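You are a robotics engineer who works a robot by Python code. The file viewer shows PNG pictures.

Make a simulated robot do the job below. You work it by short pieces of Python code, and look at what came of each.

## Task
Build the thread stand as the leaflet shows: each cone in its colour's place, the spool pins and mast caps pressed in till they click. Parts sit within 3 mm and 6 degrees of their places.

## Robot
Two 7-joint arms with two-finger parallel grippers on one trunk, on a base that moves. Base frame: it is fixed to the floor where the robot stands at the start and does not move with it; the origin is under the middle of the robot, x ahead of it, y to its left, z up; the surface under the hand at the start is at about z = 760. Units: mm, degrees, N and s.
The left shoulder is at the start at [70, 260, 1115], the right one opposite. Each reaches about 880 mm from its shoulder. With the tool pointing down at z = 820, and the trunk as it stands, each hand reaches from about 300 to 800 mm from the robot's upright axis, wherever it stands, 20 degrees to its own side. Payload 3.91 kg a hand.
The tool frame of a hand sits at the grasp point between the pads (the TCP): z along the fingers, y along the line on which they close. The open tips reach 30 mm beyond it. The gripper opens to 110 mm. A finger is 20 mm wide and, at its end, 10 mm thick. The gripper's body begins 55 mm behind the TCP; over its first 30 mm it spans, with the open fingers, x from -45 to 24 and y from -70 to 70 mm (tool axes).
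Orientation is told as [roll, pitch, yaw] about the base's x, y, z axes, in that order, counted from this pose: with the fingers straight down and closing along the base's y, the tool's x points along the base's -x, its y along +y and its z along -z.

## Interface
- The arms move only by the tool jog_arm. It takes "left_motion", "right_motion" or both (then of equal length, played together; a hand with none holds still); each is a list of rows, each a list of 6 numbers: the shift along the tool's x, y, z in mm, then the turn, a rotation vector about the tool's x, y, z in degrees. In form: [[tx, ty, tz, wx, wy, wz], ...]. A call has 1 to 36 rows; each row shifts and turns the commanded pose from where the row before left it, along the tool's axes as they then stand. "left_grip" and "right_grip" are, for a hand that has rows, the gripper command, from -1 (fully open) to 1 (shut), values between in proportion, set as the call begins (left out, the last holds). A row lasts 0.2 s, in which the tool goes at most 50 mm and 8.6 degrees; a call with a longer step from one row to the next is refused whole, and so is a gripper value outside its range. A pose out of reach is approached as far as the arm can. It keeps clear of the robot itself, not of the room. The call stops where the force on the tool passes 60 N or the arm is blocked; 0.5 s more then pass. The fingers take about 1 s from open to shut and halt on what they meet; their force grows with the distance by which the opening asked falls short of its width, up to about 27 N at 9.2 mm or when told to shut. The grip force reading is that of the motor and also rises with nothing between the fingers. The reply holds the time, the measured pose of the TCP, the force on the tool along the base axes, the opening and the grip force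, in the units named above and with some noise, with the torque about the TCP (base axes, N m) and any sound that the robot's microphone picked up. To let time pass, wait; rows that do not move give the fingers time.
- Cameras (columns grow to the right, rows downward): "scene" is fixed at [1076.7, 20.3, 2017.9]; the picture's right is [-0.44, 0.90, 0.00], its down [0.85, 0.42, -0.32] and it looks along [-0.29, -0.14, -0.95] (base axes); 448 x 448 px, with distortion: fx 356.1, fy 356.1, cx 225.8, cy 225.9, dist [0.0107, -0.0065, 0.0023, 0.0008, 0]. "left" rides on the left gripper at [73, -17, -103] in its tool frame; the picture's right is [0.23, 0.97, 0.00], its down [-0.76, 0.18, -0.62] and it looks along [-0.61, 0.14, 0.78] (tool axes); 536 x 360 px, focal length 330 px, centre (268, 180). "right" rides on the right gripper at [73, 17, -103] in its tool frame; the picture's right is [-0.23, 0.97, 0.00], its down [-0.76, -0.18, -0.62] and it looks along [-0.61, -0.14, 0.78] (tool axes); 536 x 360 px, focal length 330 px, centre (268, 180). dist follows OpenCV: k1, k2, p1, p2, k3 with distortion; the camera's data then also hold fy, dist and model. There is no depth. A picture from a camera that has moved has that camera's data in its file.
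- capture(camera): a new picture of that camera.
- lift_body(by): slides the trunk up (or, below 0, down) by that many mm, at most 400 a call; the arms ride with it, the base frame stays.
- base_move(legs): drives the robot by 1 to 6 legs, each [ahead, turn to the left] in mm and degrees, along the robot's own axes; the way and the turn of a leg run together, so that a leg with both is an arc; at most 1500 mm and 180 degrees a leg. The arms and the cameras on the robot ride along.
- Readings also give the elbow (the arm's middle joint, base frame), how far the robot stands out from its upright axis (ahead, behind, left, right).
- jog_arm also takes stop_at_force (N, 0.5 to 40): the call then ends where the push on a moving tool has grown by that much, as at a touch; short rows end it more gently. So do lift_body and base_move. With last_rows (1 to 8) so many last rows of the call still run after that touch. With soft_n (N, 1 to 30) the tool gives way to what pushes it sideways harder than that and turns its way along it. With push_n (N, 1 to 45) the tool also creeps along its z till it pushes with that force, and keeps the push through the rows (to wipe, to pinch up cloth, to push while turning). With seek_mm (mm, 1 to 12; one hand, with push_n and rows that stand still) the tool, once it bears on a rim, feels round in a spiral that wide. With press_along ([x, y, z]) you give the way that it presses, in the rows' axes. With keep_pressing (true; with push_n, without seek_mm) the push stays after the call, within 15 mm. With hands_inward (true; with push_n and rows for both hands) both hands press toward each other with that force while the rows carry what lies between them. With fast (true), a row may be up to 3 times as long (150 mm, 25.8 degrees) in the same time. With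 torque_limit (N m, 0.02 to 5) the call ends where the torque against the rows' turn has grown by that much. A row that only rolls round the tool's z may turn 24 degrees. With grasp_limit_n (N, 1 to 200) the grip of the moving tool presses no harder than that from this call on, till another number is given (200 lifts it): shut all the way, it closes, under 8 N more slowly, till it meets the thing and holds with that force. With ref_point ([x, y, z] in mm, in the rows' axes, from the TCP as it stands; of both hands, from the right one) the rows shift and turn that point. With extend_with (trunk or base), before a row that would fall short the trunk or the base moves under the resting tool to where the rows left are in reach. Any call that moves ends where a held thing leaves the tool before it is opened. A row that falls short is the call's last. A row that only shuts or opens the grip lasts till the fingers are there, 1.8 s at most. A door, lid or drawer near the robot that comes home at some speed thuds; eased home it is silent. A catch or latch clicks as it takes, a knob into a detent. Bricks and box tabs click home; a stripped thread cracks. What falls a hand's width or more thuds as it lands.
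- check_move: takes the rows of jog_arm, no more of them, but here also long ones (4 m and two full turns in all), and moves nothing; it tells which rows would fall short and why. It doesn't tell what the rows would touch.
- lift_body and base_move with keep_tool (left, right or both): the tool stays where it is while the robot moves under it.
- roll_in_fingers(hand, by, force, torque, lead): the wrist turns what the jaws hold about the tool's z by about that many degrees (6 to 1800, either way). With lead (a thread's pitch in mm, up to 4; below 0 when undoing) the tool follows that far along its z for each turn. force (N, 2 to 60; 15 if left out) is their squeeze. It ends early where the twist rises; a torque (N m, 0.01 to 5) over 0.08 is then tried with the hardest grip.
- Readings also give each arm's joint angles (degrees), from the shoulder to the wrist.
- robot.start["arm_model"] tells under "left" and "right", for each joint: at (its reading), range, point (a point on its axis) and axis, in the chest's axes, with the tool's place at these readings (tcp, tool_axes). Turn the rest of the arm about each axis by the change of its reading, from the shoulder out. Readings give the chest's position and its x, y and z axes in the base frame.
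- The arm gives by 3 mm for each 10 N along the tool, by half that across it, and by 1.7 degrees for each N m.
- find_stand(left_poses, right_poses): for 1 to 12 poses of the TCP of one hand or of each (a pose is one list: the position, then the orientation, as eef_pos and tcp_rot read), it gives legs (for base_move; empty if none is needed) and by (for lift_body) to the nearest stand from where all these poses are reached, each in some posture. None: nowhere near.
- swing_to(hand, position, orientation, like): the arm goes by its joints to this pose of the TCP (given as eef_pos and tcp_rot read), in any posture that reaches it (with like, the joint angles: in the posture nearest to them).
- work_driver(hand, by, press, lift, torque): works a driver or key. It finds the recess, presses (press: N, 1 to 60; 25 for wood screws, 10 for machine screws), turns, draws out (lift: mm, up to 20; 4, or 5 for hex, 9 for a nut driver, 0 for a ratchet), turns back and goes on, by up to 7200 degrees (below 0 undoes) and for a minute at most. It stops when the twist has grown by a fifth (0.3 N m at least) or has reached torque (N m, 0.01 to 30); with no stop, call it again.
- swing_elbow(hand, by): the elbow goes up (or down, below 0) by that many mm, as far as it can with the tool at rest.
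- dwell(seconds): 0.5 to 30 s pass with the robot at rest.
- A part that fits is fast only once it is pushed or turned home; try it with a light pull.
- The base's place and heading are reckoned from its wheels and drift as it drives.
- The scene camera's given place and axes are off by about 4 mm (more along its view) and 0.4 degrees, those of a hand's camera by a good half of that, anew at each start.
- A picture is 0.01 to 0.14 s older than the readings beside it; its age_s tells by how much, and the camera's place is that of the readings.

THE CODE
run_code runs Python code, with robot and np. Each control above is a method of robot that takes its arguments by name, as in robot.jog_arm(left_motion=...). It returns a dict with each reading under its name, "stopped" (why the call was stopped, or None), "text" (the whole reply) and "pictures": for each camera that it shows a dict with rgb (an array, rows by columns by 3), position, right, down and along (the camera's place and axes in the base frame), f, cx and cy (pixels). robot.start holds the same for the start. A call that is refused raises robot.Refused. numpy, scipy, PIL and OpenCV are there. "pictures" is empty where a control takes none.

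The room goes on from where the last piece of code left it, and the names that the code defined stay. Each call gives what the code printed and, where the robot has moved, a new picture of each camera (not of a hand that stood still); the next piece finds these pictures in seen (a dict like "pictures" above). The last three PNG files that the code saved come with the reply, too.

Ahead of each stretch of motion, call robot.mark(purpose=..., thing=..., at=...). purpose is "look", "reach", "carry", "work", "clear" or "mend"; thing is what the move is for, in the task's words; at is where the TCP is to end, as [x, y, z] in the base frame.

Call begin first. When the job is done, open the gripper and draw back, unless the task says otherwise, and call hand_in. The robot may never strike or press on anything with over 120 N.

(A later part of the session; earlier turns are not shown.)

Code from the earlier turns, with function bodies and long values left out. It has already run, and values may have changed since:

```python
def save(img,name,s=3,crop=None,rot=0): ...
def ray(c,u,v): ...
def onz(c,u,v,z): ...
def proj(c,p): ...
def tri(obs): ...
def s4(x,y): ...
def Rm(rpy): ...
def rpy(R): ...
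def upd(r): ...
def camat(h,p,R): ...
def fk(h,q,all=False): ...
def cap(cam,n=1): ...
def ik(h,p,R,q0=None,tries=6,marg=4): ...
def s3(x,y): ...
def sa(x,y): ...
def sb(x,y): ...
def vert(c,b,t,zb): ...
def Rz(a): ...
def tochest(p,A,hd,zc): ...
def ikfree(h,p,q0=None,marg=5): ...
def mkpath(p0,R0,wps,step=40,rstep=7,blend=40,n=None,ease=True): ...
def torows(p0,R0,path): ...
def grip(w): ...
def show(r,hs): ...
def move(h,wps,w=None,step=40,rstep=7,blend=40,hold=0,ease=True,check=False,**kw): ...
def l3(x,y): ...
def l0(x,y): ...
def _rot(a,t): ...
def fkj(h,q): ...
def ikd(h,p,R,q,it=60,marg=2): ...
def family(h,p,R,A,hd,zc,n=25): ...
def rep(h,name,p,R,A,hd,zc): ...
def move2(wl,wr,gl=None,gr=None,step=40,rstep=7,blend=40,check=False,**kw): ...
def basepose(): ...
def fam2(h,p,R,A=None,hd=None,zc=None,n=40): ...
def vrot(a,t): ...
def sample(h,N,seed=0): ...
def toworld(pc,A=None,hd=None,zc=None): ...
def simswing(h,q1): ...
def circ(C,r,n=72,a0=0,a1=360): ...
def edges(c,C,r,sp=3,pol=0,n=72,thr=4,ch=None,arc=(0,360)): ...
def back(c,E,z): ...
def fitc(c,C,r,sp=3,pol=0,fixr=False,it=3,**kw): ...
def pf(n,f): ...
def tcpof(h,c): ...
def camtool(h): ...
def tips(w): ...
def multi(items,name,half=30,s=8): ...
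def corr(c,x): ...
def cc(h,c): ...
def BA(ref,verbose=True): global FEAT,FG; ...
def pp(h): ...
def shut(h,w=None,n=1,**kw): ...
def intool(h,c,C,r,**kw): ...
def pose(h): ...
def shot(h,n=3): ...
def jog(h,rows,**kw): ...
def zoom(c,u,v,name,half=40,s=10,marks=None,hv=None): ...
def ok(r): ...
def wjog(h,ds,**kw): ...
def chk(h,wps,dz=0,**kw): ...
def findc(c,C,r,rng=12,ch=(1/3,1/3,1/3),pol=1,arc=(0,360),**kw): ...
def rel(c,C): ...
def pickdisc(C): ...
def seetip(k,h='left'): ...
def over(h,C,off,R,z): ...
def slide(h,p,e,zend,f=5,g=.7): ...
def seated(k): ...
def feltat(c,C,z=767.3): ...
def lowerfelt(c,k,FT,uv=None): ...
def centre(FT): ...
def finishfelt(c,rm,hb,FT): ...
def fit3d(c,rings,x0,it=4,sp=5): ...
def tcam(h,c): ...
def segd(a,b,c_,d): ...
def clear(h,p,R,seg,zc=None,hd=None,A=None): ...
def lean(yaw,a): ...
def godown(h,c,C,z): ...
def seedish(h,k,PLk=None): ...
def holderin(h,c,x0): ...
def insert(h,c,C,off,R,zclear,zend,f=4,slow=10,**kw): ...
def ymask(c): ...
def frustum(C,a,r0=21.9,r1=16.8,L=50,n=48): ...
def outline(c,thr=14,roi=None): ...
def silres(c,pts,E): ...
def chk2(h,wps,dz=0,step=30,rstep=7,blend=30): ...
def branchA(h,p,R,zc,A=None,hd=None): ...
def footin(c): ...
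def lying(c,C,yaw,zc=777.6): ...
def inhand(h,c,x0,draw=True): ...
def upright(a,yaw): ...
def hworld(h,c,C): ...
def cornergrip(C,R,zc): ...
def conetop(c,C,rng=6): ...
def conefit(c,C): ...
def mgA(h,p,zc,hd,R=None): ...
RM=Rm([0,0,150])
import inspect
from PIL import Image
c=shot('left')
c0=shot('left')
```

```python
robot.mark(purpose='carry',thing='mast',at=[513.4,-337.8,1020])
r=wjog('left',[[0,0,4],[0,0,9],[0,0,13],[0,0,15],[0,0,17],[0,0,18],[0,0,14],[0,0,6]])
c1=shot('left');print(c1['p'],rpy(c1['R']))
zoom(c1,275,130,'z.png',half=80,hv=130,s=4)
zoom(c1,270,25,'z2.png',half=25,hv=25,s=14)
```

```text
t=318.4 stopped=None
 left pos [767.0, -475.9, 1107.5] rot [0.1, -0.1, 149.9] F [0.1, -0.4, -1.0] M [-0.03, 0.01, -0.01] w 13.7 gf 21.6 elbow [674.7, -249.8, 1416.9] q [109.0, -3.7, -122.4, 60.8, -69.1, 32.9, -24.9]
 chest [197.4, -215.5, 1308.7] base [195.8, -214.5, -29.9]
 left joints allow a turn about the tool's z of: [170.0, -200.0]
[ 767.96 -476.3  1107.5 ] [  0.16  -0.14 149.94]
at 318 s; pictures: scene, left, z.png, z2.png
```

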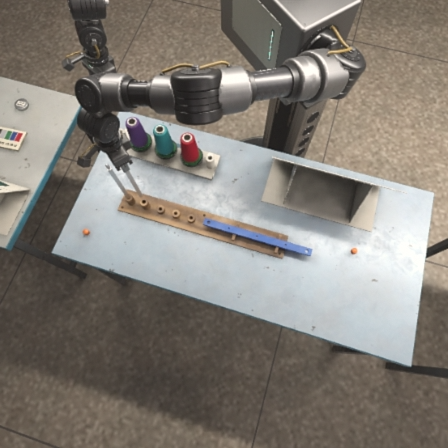

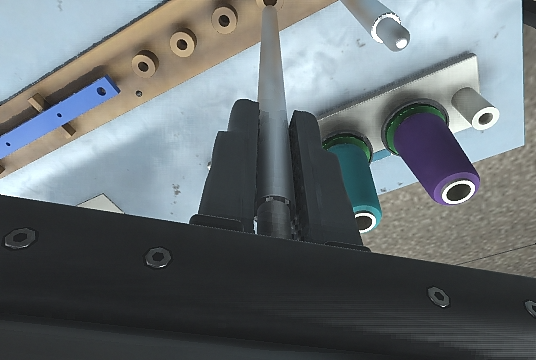

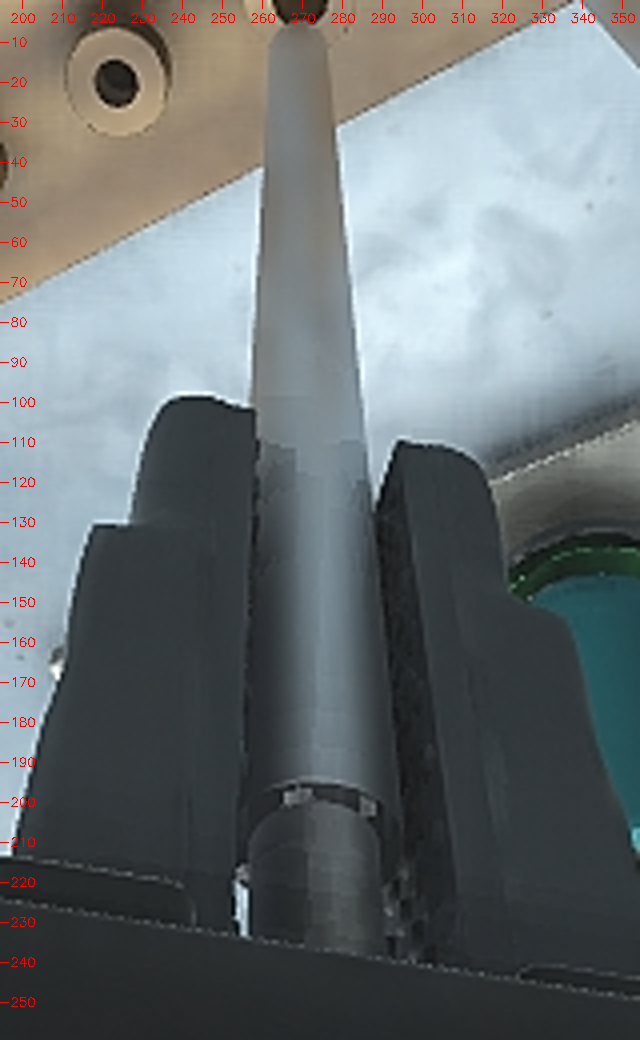

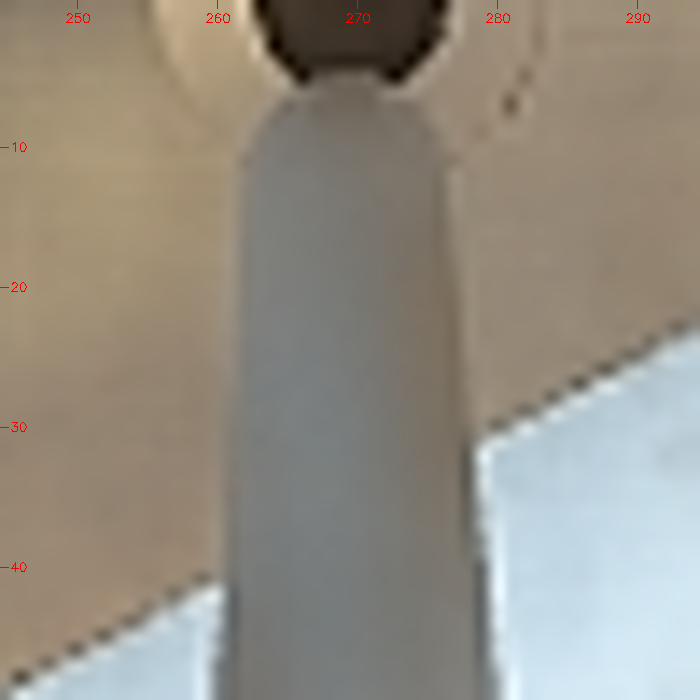

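```python
ct=tcam('left',c1)
def mastedges(c,rows,u0=269,half=16):
    g=c['rgb'].astype(float).mean(2);out=[]
    return out
for z in (235,240,245,250):
    print(z,onz(ct,269.2,11.8,z), proj(ct,circ([0,0,z],7)).min(0),proj(ct,circ([0,0,z],7)).max(0))
print(onz(ct,274,212,-23))
# rack boss centre as seen at the grasp, in tool frame
ct0=tcam('left',c0)
print(onz(ct0,268.6,23.7,200),onz(c0,268.6,23.7,813))
zoom(c1,270,25,'z2.png',half=25,hv=25,s=14,marks=[proj(ct,circ([0.5,0.3,243],7,36))])
print(chk('left',[([640,-370,1108],RM),([513.4,-337.8,1108],RM),([513.4,-337.8,1015],RM)]))
```

```text
235 [  3.63  -1.38 235.  ] [262.22   8.01] [277.33  24.5 ]
240 [  2.65  -1.14 240.  ] [262.3    6.85] [277.21  23.17]
245 [  1.66  -0.91 245.  ] [262.38   5.73] [277.11  21.87]
250 [  0.68  -0.67 250.  ] [262.45   4.63] [277.   20.6]
[ -1.35   0.96 -23.  ]
[  1.58  -1.47 200.  ] [ 771.67 -478.32  813.  ]
9 every row is in reach
True
at 318 s; pictures: scene, z2.png
```

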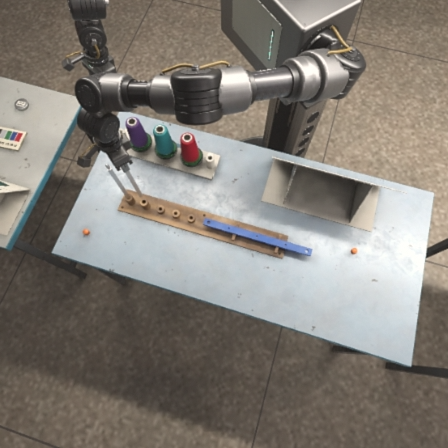

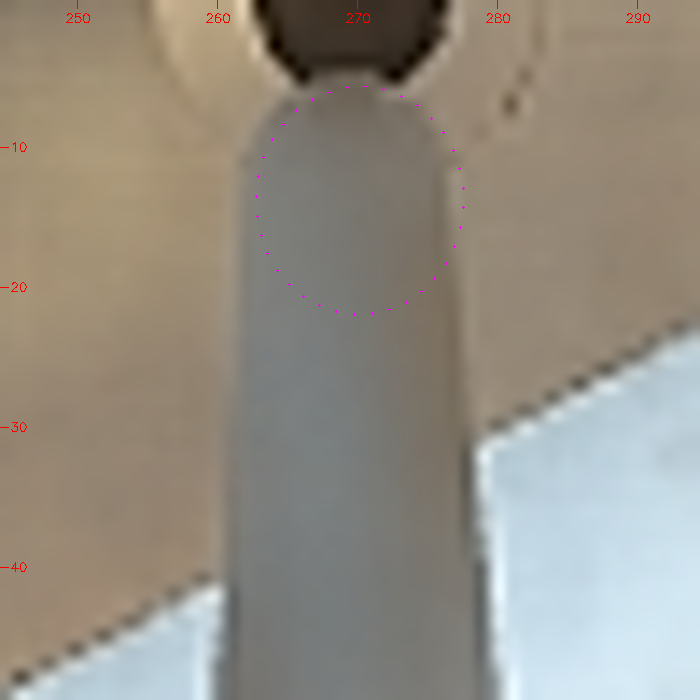

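```python
off=np.array([1.3,-0.7,0]);T=np.array([513.4,-337.8,0])-RM@off
r=move('left',[([630,-350,1108],RM),([T[0]+25,T[1]+2,1106],RM),([T[0],T[1],1094],RM)],step=32)
c=shot('left');print(c['p'],rpy(c['R']))
zoom(c,270,30,'z2.png',half=30,hv=30,s=14,marks=[proj(c,circ([513.4,-337.8,836],16,48)),proj(c,circ([513.4,-337.8,836],8.2,24))])
```

```text
t=321.3 stopped=None
 left pos [512.6, -339.3, 1095.0] rot [0.1, 0.1, 150.1] F [0.7, 0.7, -1.1] M [0.02, -0.04, 0.04] w 13.7 gf 21.9 elbow [692.3, -208.2, 1442.6] q [111.2, 3.7, -101.7, 132.9, -68.2, 8.6, 38.8]
 chest [197.8, -216.6, 1309.8] base [195.8, -214.5, -29.9]
 left joints allow a turn about the tool's z of: [210.0, -130.0]
[ 513.43 -339.26 1094.75] [  0.1    0.11 150.06]
at 321 s; pictures: scene, left, z2.png
```

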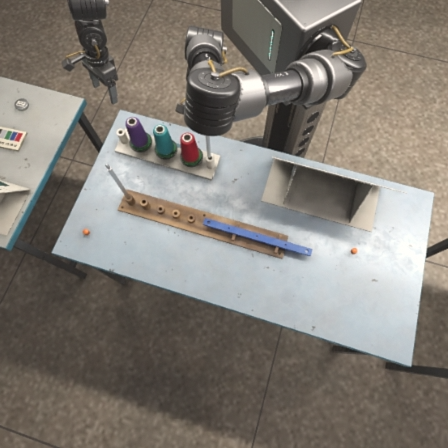

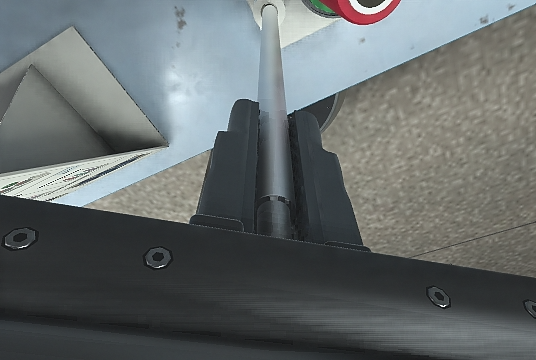

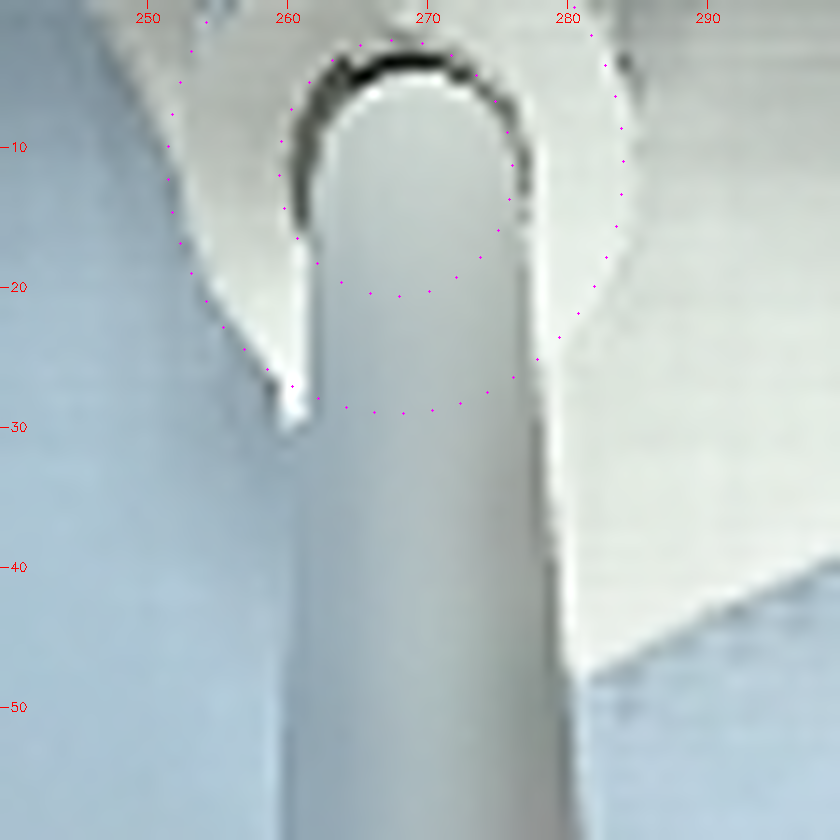

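```python
ct=tcam('left',c);zt=c['p'][2]-836
f=fitc(ct,onz(ct,268.8,12,zt),16,sp=2,pol=0,fixr=True,arc=(200,340),thr=1.5);print(f['C'],f['n'],f['mad'])
H=onz(ct,268.8,11.9,zt);print('hole',H,'foot',onz(ct,269.3,12.5,245))
zoom(c,270,22,'z2.png',half=22,hv=22,s=18,marks=[proj(ct,circ(H,8.2,36)),proj(ct,circ(H,16,48)),proj(ct,circ([1.2,-.8,245],7,24))])
print(onz(c,268.8,11.9,836))
```

```text
[ -0.96  -0.85 258.75] 41 0.10687233125401718
hole [ -1.23  -0.63 258.75] foot [  1.1   -0.68 245.  ]
[ 512.88 -338.74  836.  ]
at 321 s; pictures: z2.png
```

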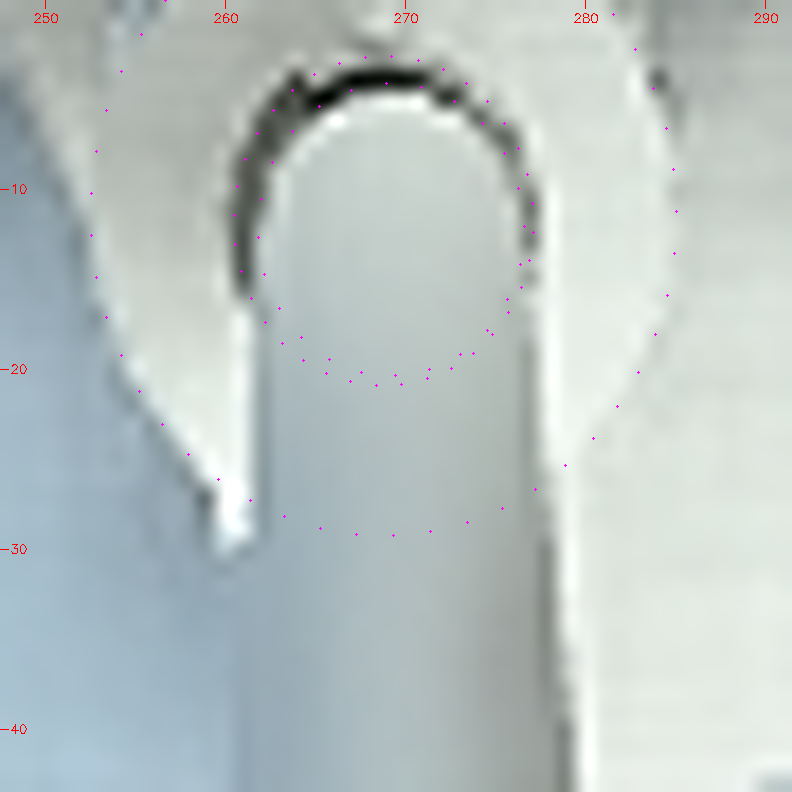

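```python
rows=[[-1.3,0,2.5],[-0.9,0,3.5],[0,0,4],[0,0,4],[0,0,4]]+[[0,0,5]]*11+[[0,0,3]]*4
r=jog('left',rows,stop_at_force=5)
c=shot('left');print(c['p'],rpy(c['R']))
zoom(c,275,130,'z.png',half=80,hv=130,s=4)
```

```text
t=325.4 stopped=stopped in row 18 (left hand): the force on the tool changed by as much as was asked; the commanded pose now lies on the row's line, as far along as the tool got
 left pos [510.7, -338.7, 1021.3] rot [0.1, 0.1, 150.1] F [0.6, -0.9, 0.3] M [-0.01, 0.01, -0.02] w 13.7 gf 22.6 elbow [700.4, -230.1, 1376.2] q [101.2, 1.1, -108.7, 130.4, -68.8, -3.2, 36.9]
 chest [197.6, -217.0, 1309.8] base [195.8, -214.5, -29.9]
 left joints allow a turn about the tool's z of: [210.0, -130.0]
 stopped in row 18 (left hand): the force on the tool changed by as much as was asked; the commanded pose now lies on the row's line, as far along as the tool got
[ 511.36 -338.21 1020.9 ] [  0.07   0.18 150.04]
at 325 s; pictures: scene, left, z.png
```

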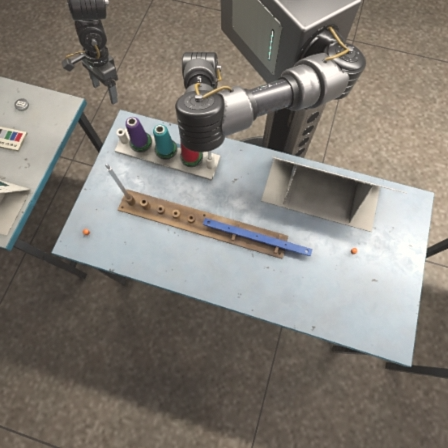

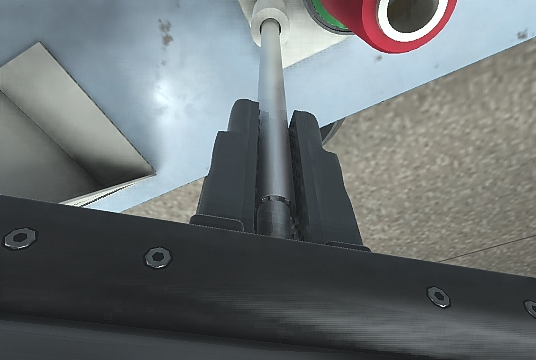

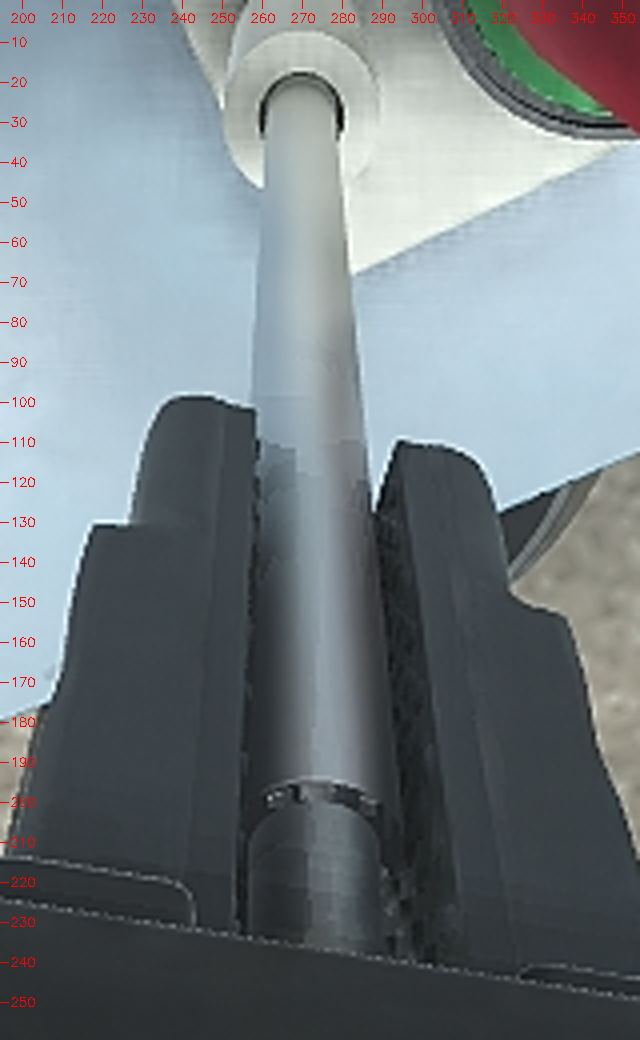

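```python
robot.mark(purpose='work',thing='mast',at=[511,-338.3,1019.5])
r=jog('left',[[0,0,1.5],[0,0,1.5],[0,0,1],[0,0,0],[0,0,0]])
c=shot('left');print(c['p'],rpy(c['R']))
zoom(c,275,130,'z.png',half=80,hv=130,s=4)
```

```text
t=326.4 stopped=None
 left pos [510.3, -338.9, 1021.2] rot [0.0, 0.2, 150.1] F [0.7, 0.3, 12.4] M [0.07, -0.04, 0.02] w 13.7 gf 21.8 elbow [700.4, -230.1, 1376.2] q [101.1, 1.0, -108.7, 130.2, -68.8, -3.2, 36.8]
 chest [196.2, -216.3, 1311.2] base [195.8, -214.5, -29.9]
 left joints allow a turn about the tool's z of: [200.0, -130.0]
[ 510.7  -338.83 1021.11] [  0.     0.19 150.1 ]
at 326 s; pictures: scene, z.png
```

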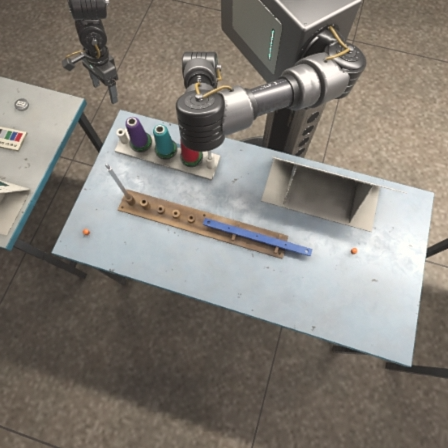

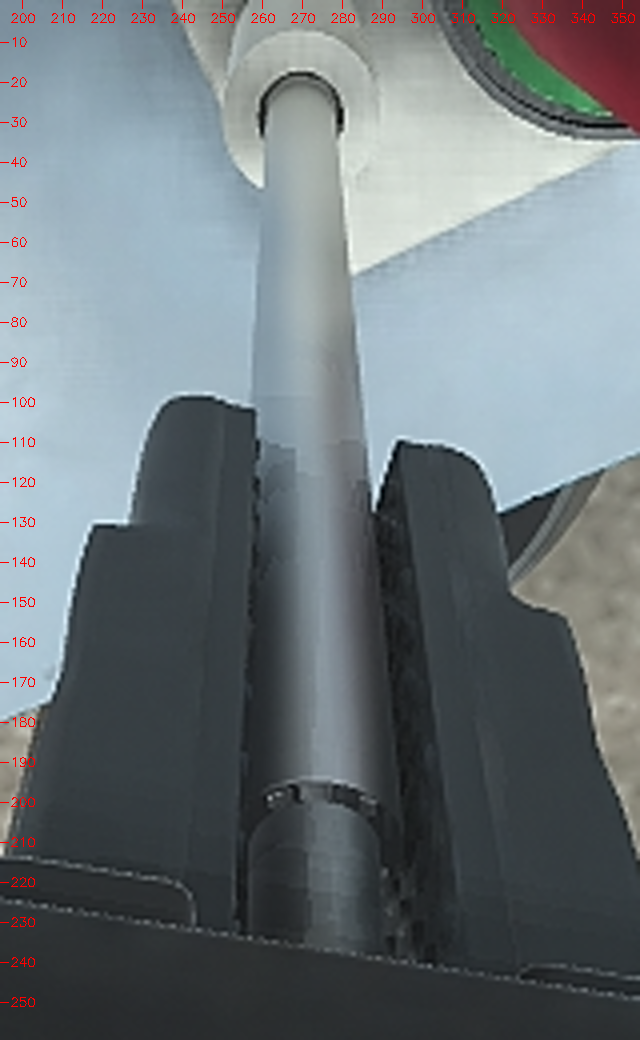

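```python
r=jog('left',[[1.8,-1.1,-3.8]])
robot.mark(purpose='clear',thing='mast',at=[512.5,-338.5,1115])
r=jog('left',[[0,0,0],[0,0,0],[0,0,-4],[0,0,-14],[0,0,-24],[0,0,-26],[0,0,-18],[0,0,-8]],left_grip=grip(50))
c=shot('left');print(c['p'],rpy(c['R']))
CL1=c
zoom(c,271,85,'z.png',half=35,s=12,marks=[proj(c,circ([512.9,-338.7,1044.4],7)),proj(c,circ([512.9,-338.7,1067.9],2.1,24))])
```

```text
t=327.0 stopped=None
 left pos [512.0, -337.6, 1020.8] rot [0.2, -0.2, 150.0] F [-0.3, -0.7, 0.7] M [-0.02, 0.15, -0.02] w 13.7 gf 21.4 elbow [700.7, -226.7, 1374.6] q [101.1, 1.7, -108.6, 130.3, -68.6, -3.1, 36.3]
 chest [196.9, -215.4, 1310.2] base [195.8, -214.5, -29.9]
 left joints allow a turn about the tool's z of: [200.0, -130.0]
t=329.4 stopped=None
 left pos [512.2, -336.2, 1115.4] rot [-0.1, 0.2, 150.1] F [0.1, -0.3, 0.2] M [-0.04, 0.01, -0.03] w 50.6 gf 0.0 elbow [690.7, -202.9, 1456.4] q [112.9, 4.7, -98.3, 133.7, -69.7, 12.0, 39.6]
 chest [196.6, -215.1, 1310.4] base [195.8, -214.5, -29.9]
 left joints allow a turn about the tool's z of: [210.0, -130.0]
[ 513.01 -336.42 1115.33] [ -0.08   0.2  150.07]
at 329 s; pictures: scene, left, z.png
```

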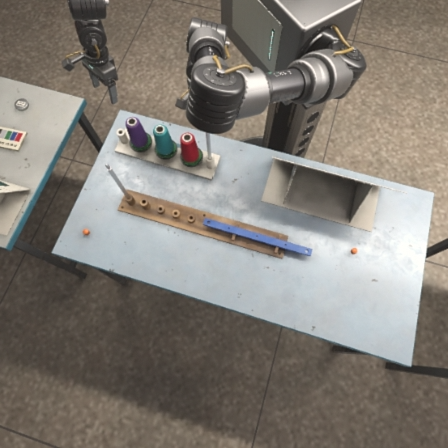

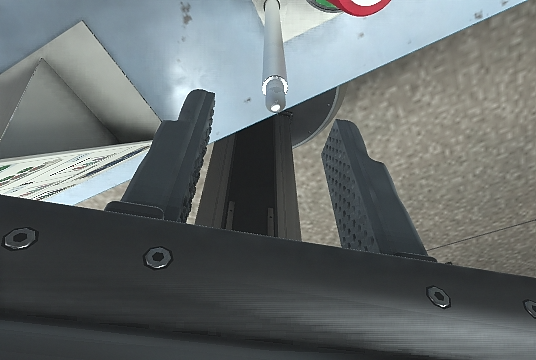

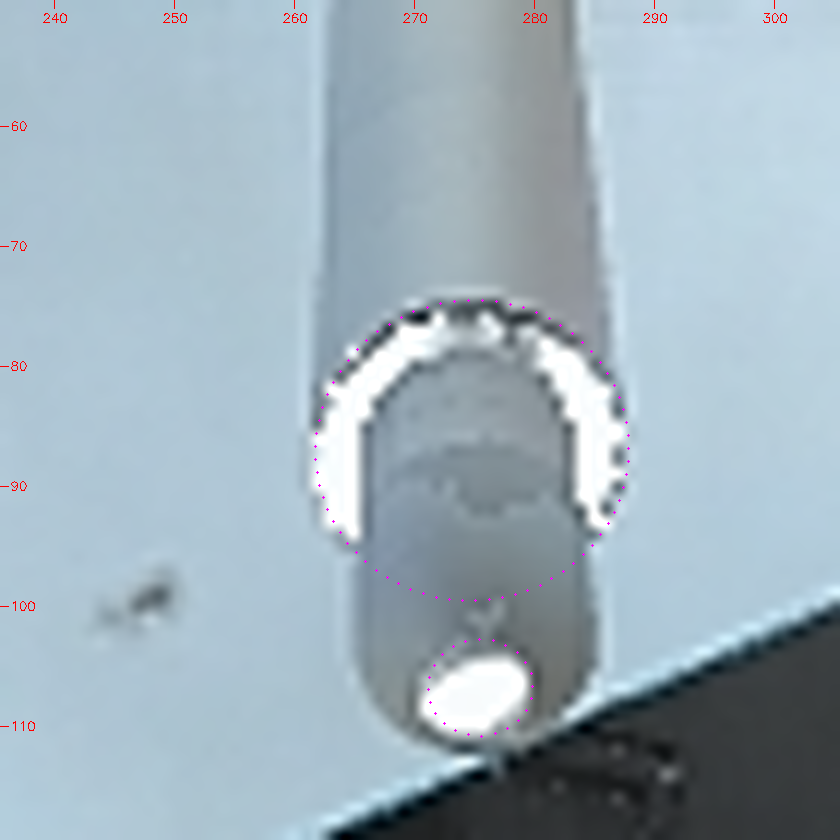

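```python
TL=onz(c,275.2,107.2,1067.9);print(TL)
RR=lean(210,15)
bR=np.array([729.3,-233]);bL=np.array([669.7,125.7]);bC=(bR+bL)/2;ang=np.degrees(np.arctan2(*(bL-bR)[::-1]));print(bC,ang)
sR=np.array([567.9,-698]);sL=TL[:2];print((sR+sL)/2,np.degrees(np.arctan2(*(sL-sR)[::-1])),np.linalg.norm(sL-sR))
RB=Rm([0,0,ang])
wl=[([620,-290,1110],Rm([0,0,135])),([700,-130,1030],Rm([0,0,110])),([bC[0],bC[1],960],RB)]
wr=[([680,-630,1112],lean(190,13)),([779.4,-538.5,1112],RR)]
move2(wl,wr,check=True,step=35)
print(chk('left',wl+[([bC[0],bC[1],808],RB),([bC[0],bC[1],900],RB),([690,-250,1080],RB),([600,-450,1115],RB),([540,-518,1110],RB),([540,-518,1066],RB)]))
print(chk('right',wr+[([779.4,-538.5,1012],RR),([779.4,-538.5,1108],RR),([680,-670,1108],RR),([568,-698,1100],RR),([568,-698,1018],RR)]))
```

```text
[ 512.74 -338.5  1067.9 ]
[699.5  -53.65] 99.433827157719
[ 540.32 -518.25] 98.72323208794836 363.7051514126318
13 every row is in reach
28 every row is in reach
True
18 every row is in reach
True
at 329 s; pictures: scene
```

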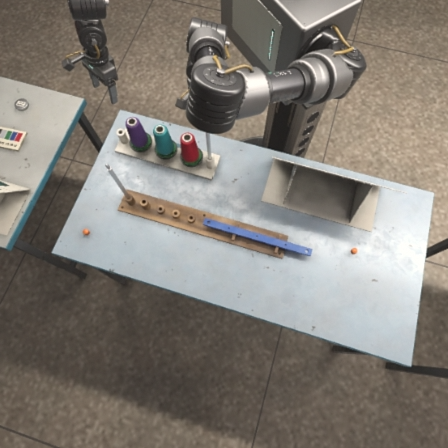

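```python
for z in (960,808):
    print(z,branchA('left',[bC[0],bC[1],z],RB,1310))
```

```text
960 (np.float64(14.54666448653154), array([  95.2 ,   63.47, -119.07,  129.45,  -69.27,  -13.36,  -77.73]), array([[ 350.03,  -86.32, 1310.  ],
       [ 386.12,  -23.56, 1310.  ],
       [ 480.62,   39.28, 1314.6 ],
       [ 716.95,  162.82, 1312.52],
       [ 717.41,  -54.54, 1225.39],
       [ 699.47,  -53.67, 1150.  ],
       [ 699.46,  -53.64, 1095.  ]]))
808 (np.float64(23.385335119608143), array([  73.64,   55.79, -123.61,  109.66,  -46.8 ,  -23.15,  -93.16]), array([[ 350.03,  -86.32, 1310.  ],
       [ 386.13,  -23.56, 1309.99],
       [ 486.1 ,   27.23, 1291.99],
       [ 725.5 ,  125.51, 1227.56],
       [ 729.26,  -46.99, 1069.23],
       [ 699.48,  -53.66,  998.  ],
       [ 699.46,  -53.64,  943.  ]]))
at 329 s; pictures: none, as the robot has not moved
```

```python
robot.mark(purpose='reach',thing='mast',at=[779.4,-538.5,1013])
r=move2(wl,wr,gl=56,gr=42,step=35)
cl=shot('left');cr=shot('right');CB1=cl
Image.fromarray(cl['rgb']).resize((1072,720),Image.LANCZOS).save('l.png')
u,v=proj(cr,[779.4,-538.5,1048])
zoom(cr,u,v,'z.png',half=35,s=12,marks=[proj(cr,circ([779.4,-538.5,1036],7)),proj(cr,circ([779.4,-538.5,1059.5],2.1,24))])
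print(cr['p'],rpy(cr['R']))
```

```text
t=332.5 stopped=None
 left pos [699.8, -54.1, 958.8] rot [0.3, -0.3, 99.5] F [0.2, 0.2, 0.6] M [0.0, 0.03, -0.03] w 55.6 gf 0.1 elbow [720.0, 157.0, 1322.6] q [99.3, 62.5, -125.1, 129.5, -66.3, -12.9, -77.7]
 right pos [779.5, -537.1, 1112.3] rot [0.3, 14.8, -150.1] F [0.2, -0.6, -0.4] M [0.01, -0.02, 0.0] w 42.0 gf 0.0 elbow [473.3, -600.4, 1402.2] q [107.1, -6.2, -122.0, 55.1, -54.0, 31.1, -78.8]
 chest [197.1, -215.1, 1309.3] base [195.8, -214.5, -29.9]
 left joints allow a turn about the tool's z of: [90.0, -250.0]
 right joints allow a turn about the tool's z of: [280.0, -110.0]
[ 779.57 -537.22 1112.75] [   0.27   14.85 -150.09]
at 333 s; pictures: scene, right, left, l.png, z.png
```

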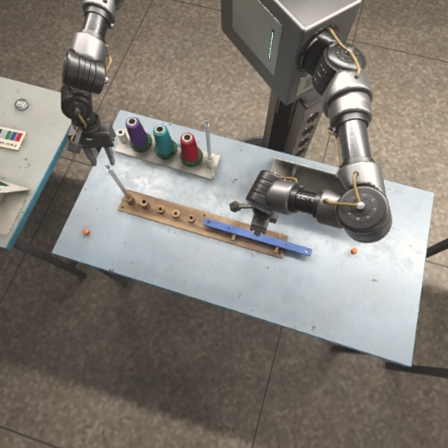

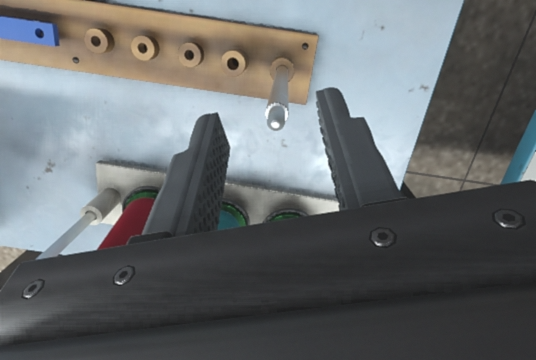

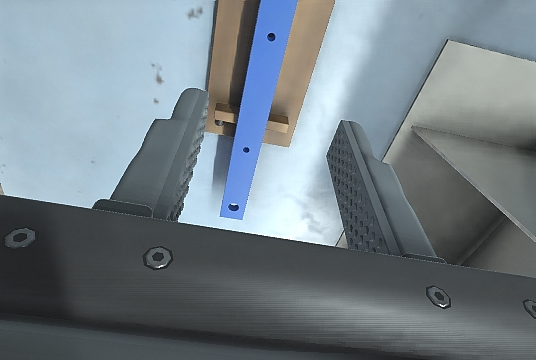

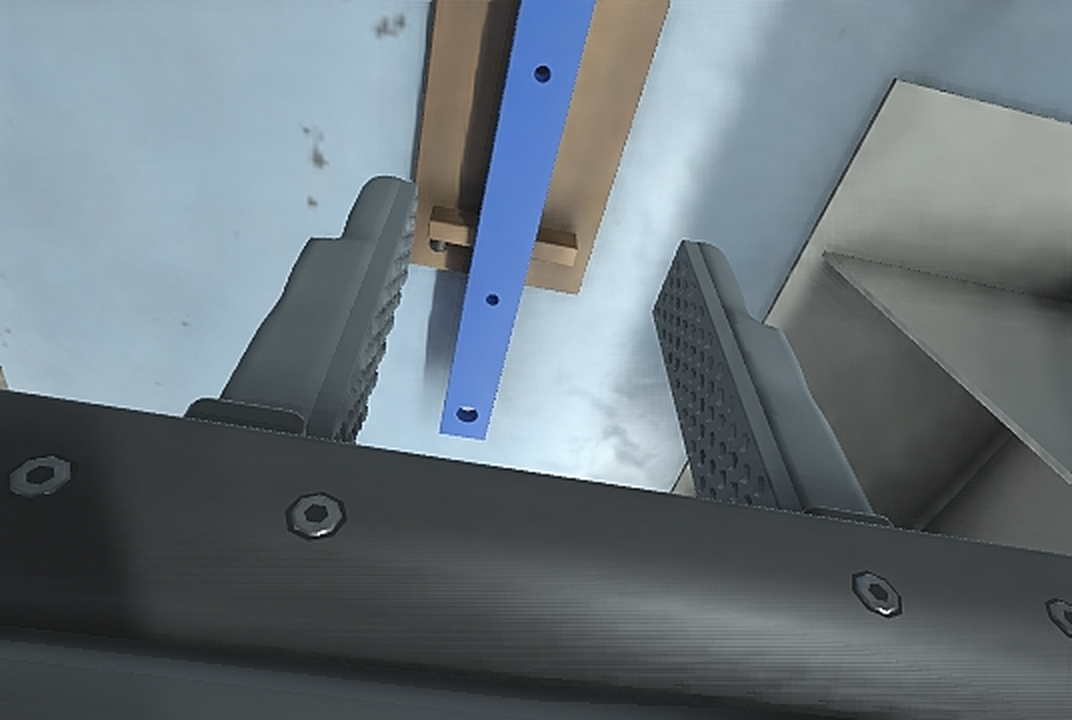

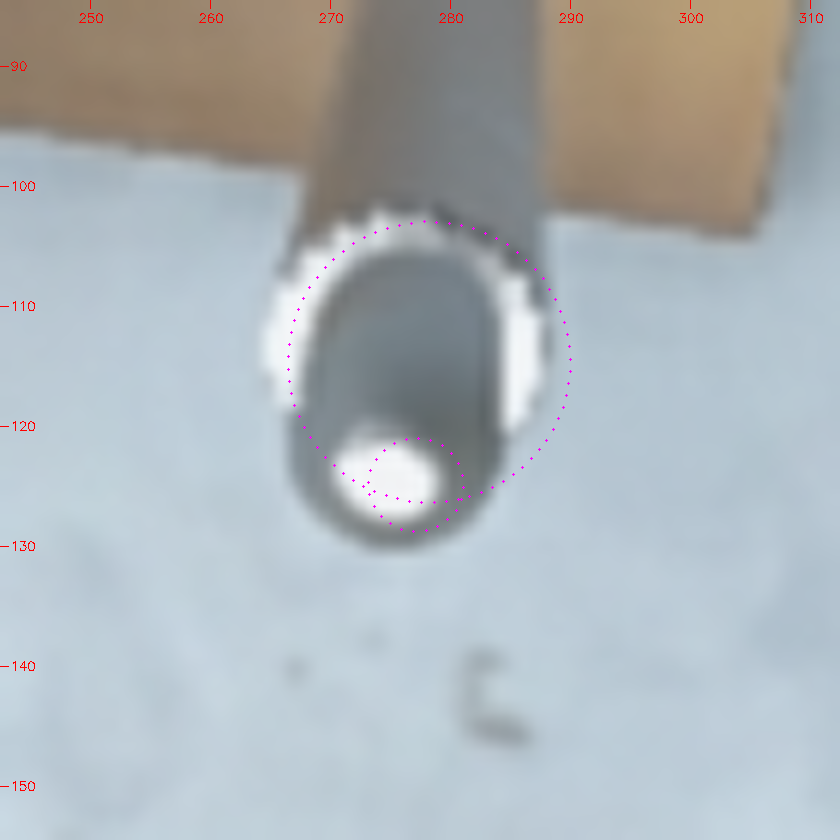

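```python
M1=(onz(cr,275,124.3,1059.5)+onz(cr,276.3,113.2,1036))/2;print(onz(cr,275,124.3,1059.5),onz(cr,276.3,113.2,1036))
d=np.r_[M1[:2],1013]-cr['p'];print(d)
r=jog('right',[cr['R'].T@np.array([d[0]*a,d[1]*a,d[2]*b]) for a,b in ((.4,.14),(.4,.26),(.2,.28),(0,.22),(0,.10))])
c=shot('right');print(c['p'],rpy(c['R']))
zoom(c,275,150,'z.png',half=110,hv=150,s=3,marks=[proj(c,circ([M1[0],M1[1],1036],7)),proj(c,circ([M1[0],M1[1],813],7,24))])
```

```text
[ 779.34 -537.32 1059.5 ] [ 779.96 -537.12 1036.  ]
[  0.09  -0.   -99.75]
t=334.0 stopped=None
 right pos [781.2, -537.8, 1012.4] rot [0.3, 14.8, -150.1] F [0.4, 0.5, 0.1] M [0.02, -0.01, 0.02] w 42.0 gf 0.1 elbow [483.6, -602.4, 1336.8] q [97.1, -7.1, -124.6, 52.1, -48.4, 24.7, -79.7]
 chest [197.2, -214.9, 1309.3] base [195.8, -214.5, -29.9]
 right joints allow a turn about the tool's z of: [300.0, -110.0]
[ 781.16 -537.79 1012.95] [   0.33   14.86 -150.08]
at 334 s; pictures: scene, right, z.png
```

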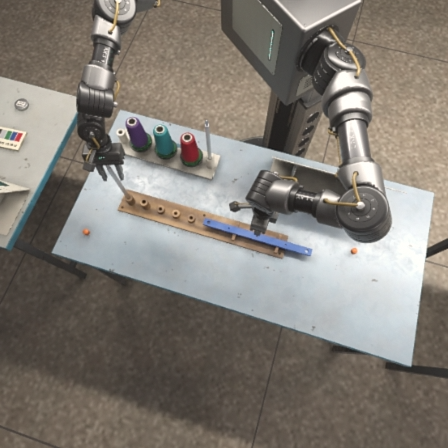

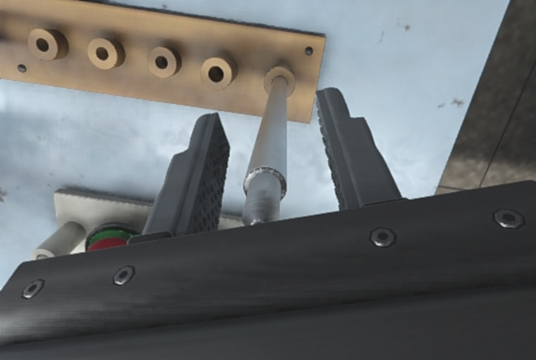

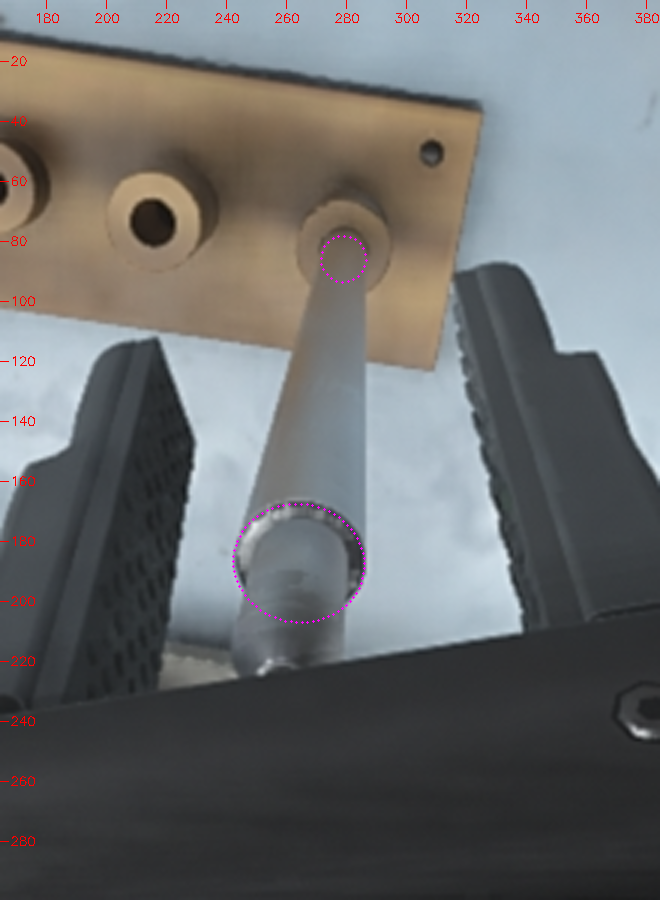

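```python
print(rel(c,[M1[0],M1[1],1013]))
r=jog('right',[[-0.6,-1.1,0]]+[[0,0,0]]*6,right_grip=1.0,grasp_limit_n=22)
c0=shot('right');print(c0['p'],rpy(c0['R']))
zoom(c0,272,140,'z.png',half=70,hv=100,s=5,marks=[proj(c0,circ([M1[0],M1[1],1036],7)),proj(c0,circ([M1[0],M1[1],813],7,24))])
```

```text
[-0.98 -1.24 -0.32]
t=335.5 stopped=None
 right pos [778.3, -537.3, 1012.8] rot [0.2, 14.8, -150.2] F [-0.5, -0.3, 0.9] M [0.06, 0.06, -0.03] w 13.8 gf 21.2 elbow [484.8, -600.5, 1338.1] q [97.1, -6.9, -124.5, 52.5, -48.5, 24.6, -79.6]
 chest [197.0, -215.0, 1309.3] base [195.8, -214.5, -29.9]
 right joints allow a turn about the tool's z of: [300.0, -110.0]
[ 778.66 -537.15 1013.63] [   0.24   14.82 -150.1 ]
at 336 s; pictures: scene, right, z.png
```

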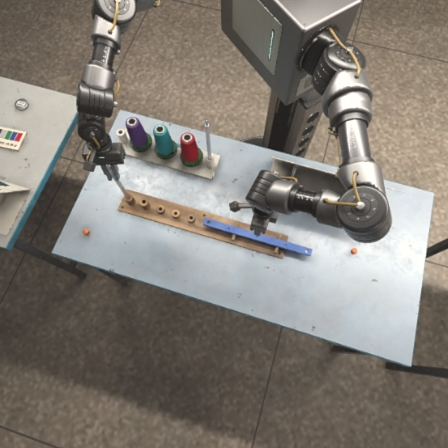

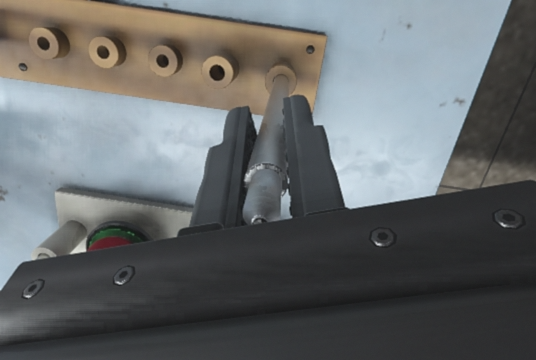

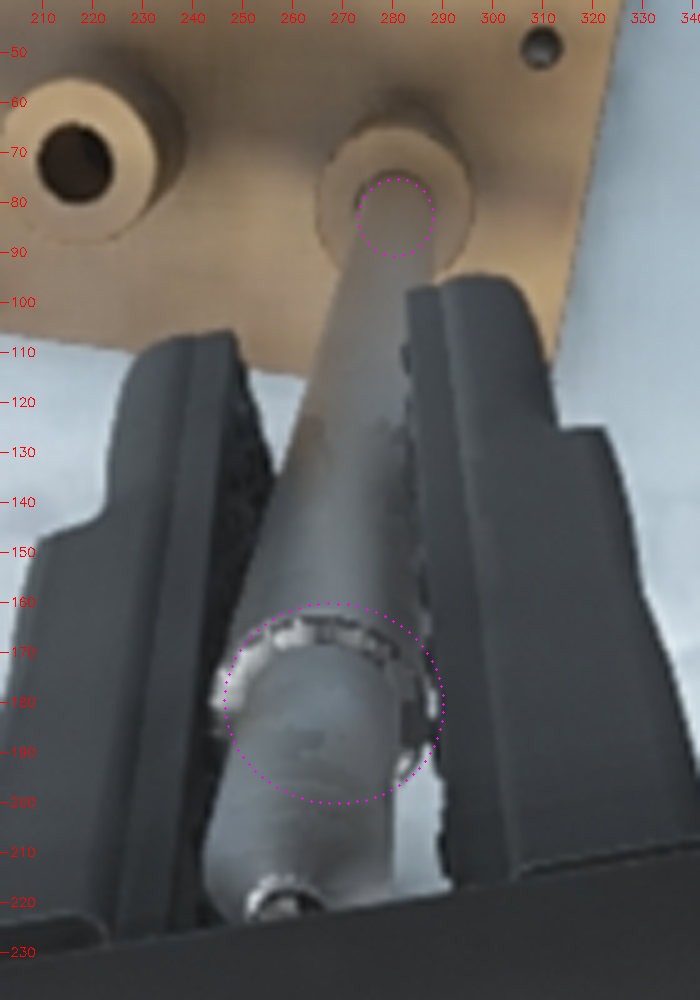

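```python
robot.mark(purpose='carry',thing='mast',at=[567.9,-698,1021.5])
p0,R0=c0['p'],c0['R'];ZG=p0[2]
path=[(p0+[0,0,z],R0) for z in (4,13,26,41,58,76)]
pl=path[-1][0]
path+=mkpath(pl,R0,[([p0[0],p0[1],1112],RR),([690,-665,1110],RR),([592,-697,1107],RR),([567.9,-698,1095],RR)],30,7,18)[1:]
print(len(path),np.round([p for p,R in path]))
r=jog('right',torows(p0,R0,path))
c=shot('right');print(c['p'],rpy(c['R']))
u,v=proj(c,[567.9,-698,836])
zoom(c,u,v,'z2.png',half=25,hv=25,s=16,marks=[proj(c,circ([567.9,-698,836],16,48)),proj(c,circ([567.9,-698,836],8.2,24))])
```

```text
17 [[ 779. -537. 1018.]
 [ 779. -537. 1027.]
 [ 779. -537. 1040.]
 [ 779. -537. 1055.]
 [ 779. -537. 1072.]
 [ 779. -537. 1090.]
 [ 766. -556. 1112.]
 [ 750. -578. 1111.]
 [ 734. -601. 1111.]
 [ 719. -624. 1111.]
 [ 703. -646. 1110.]
 [ 684. -666. 1110.]
 [ 658. -675. 1109.]
 [ 632. -684. 1108.]
 [ 606. -692. 1107.]
 [ 580. -697. 1101.]
 [ 568. -698. 1095.]]
t=339.4 stopped=None
 right pos [568.4, -698.6, 1094.2] rot [-0.2, 15.4, -150.2] F [-0.4, -0.3, -1.1] M [-0.02, -0.01, 0.03] w 13.8 gf 21.6 elbow [290.8, -800.1, 1426.3] q [114.3, 35.4, -123.4, 102.9, -51.8, 13.5, -81.3]
 chest [197.4, -215.2, 1309.1] base [195.8, -214.5, -29.9]
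 right joints allow a turn about the tool's z of: [260.0, -90.0]
[ 567.97 -698.57 1094.13] [  -0.2    15.37 -150.18]
at 339 s; pictures: scene, right, z2.png
```

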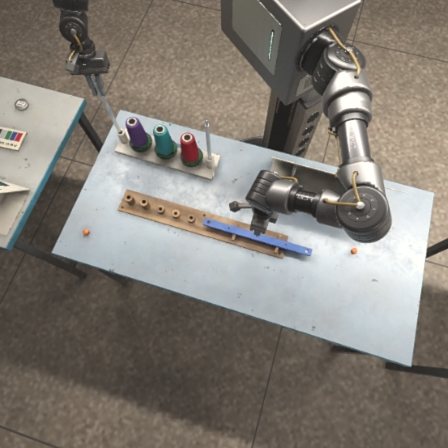

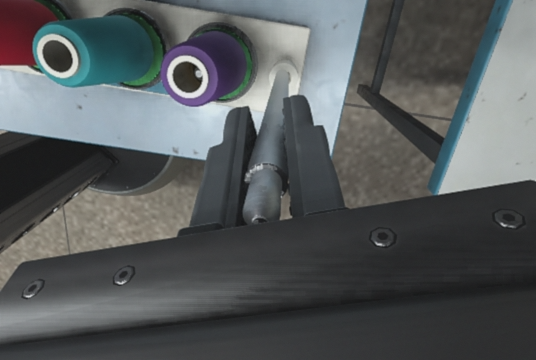

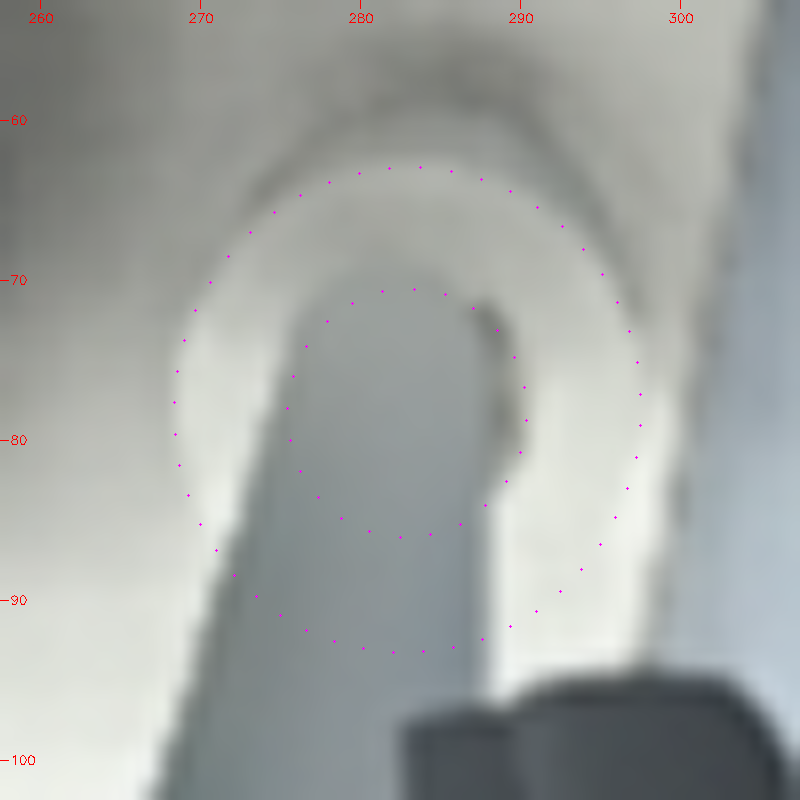

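```python
c=shot('right',8)
zf=c['p'][2]-246
g=c['rgb'].astype(float)
sub=g[55:100,260:305]
bm=(sub[...,2]-sub[...,0]);bm=(bm-bm.min())/(bm.max()-bm.min())*255
lum=sub.mean(2);lum=np.clip((lum-130)/(200-130),0,1)*255
cc_=dict(c);im=np.zeros_like(c['rgb']);im[55:100,260:305]=lum[...,None];cc_['rgb']=im
F=onz(c,281.7,76,zf);print(F)
zoom(cc_,282,77,'z2.png',half=22,hv=22,s=16,marks=[proj(c,circ(F,7,24))])
im=np.zeros_like(c['rgb']);im[55:100,260:305]=bm[...,None];cc_['rgb']=im
zoom(cc_,282,77,'z3.png',half=22,hv=22,s=16,marks=[proj(c,circ(F,7,24))])
f=fitc(c,[567.9,-698,836],16,sp=2,fixr=True,thr=1.5);print(f['C'],f['n'],f['mad'])
# predicted from the grasp
Fp=onz(c0,280.2,81.3,813);Fp[2]=767.5;print(c['p']+c['R']@rel(c0,Fp))
```

```text
[ 571.2  -695.83  848.13]
[ 568.49 -698.    836.  ] 48 0.1157322544406254
[ 571.46 -694.98  848.04]
at 339 s; pictures: z2.png, z3.png
```

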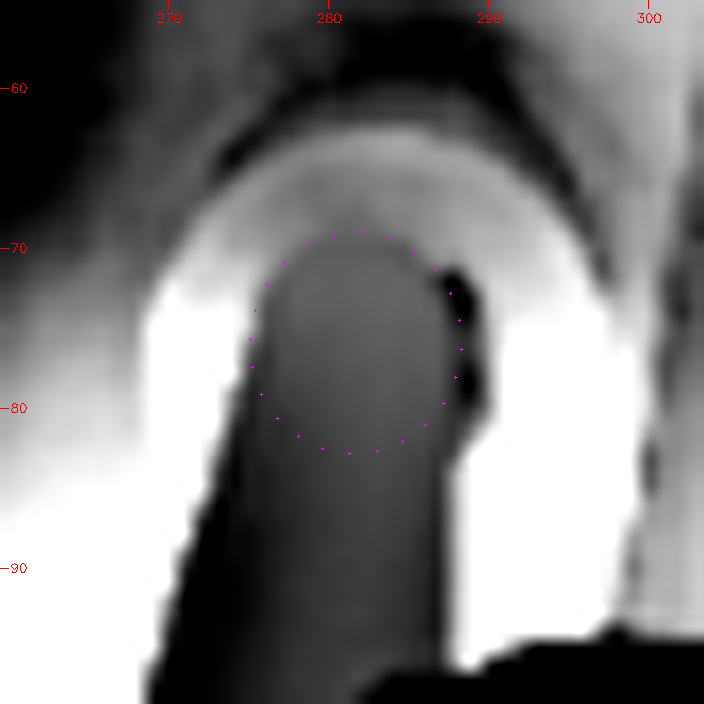

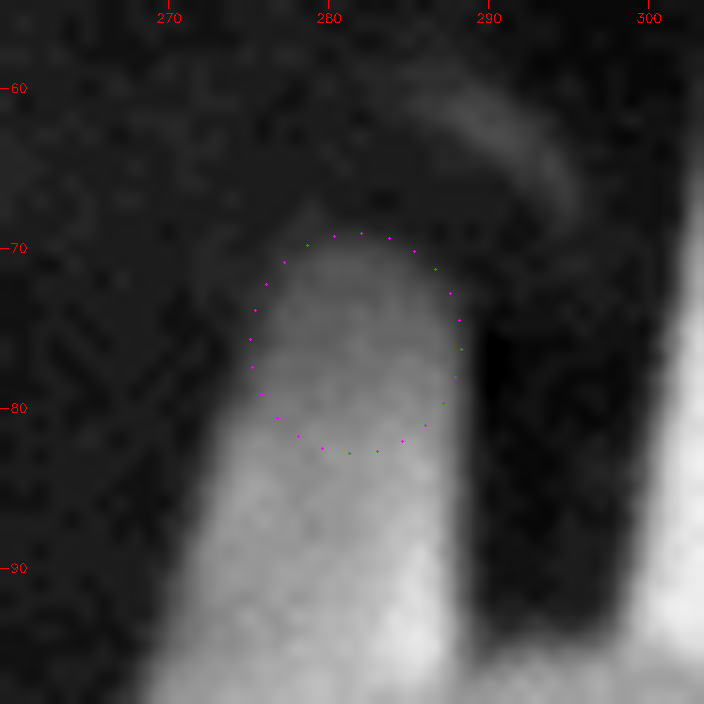

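```python
R=c['R'];w=np.degrees(np.array([-0.00894,0.01138,0]))
rows=[list(R.T@np.array([0,0,-4.0]))+list(R.T@w*.6),list(R.T@np.array([0,0,-3.0]))+list(R.T@w*.4)]
r=jog('right',rows)
c=shot('right',8);print(c['p'],rpy(c['R']))
zf=c['p'][2]-246
F=onz(c,281.7,76,zf);f=fitc(c,[568.4,-698,836],16,sp=2,fixr=True,thr=1.5);print(F,f['C'],f['n'],f['mad'])
zoom(c,282,77,'z2.png',half=22,hv=22,s=16,marks=[proj(c,circ(F,7,24)),proj(c,circ(f['C'],16,48))])
```

```text
t=340.3 stopped=None
 right pos [567.7, -699.3, 1085.1] rot [0.2, 14.1, -150.0] F [-0.2, 0.3, -0.4] M [-0.01, -0.01, -0.05] w 13.8 gf 21.4 elbow [296.8, -797.7, 1427.0] q [113.6, 34.5, -123.7, 102.4, -52.2, 12.7, -81.3]
 chest [197.1, -215.1, 1309.1] base [195.8, -214.5, -29.9]
 right joints allow a turn about the tool's z of: [260.0, -90.0]
[ 567.65 -698.44 1085.23] [   0.16   14.14 -150.04]
[ 567.06 -699.61  839.23] [ 567.43 -697.61  836.  ] 53 0.14750298697054198
at 340 s; pictures: scene, right, z2.png
```

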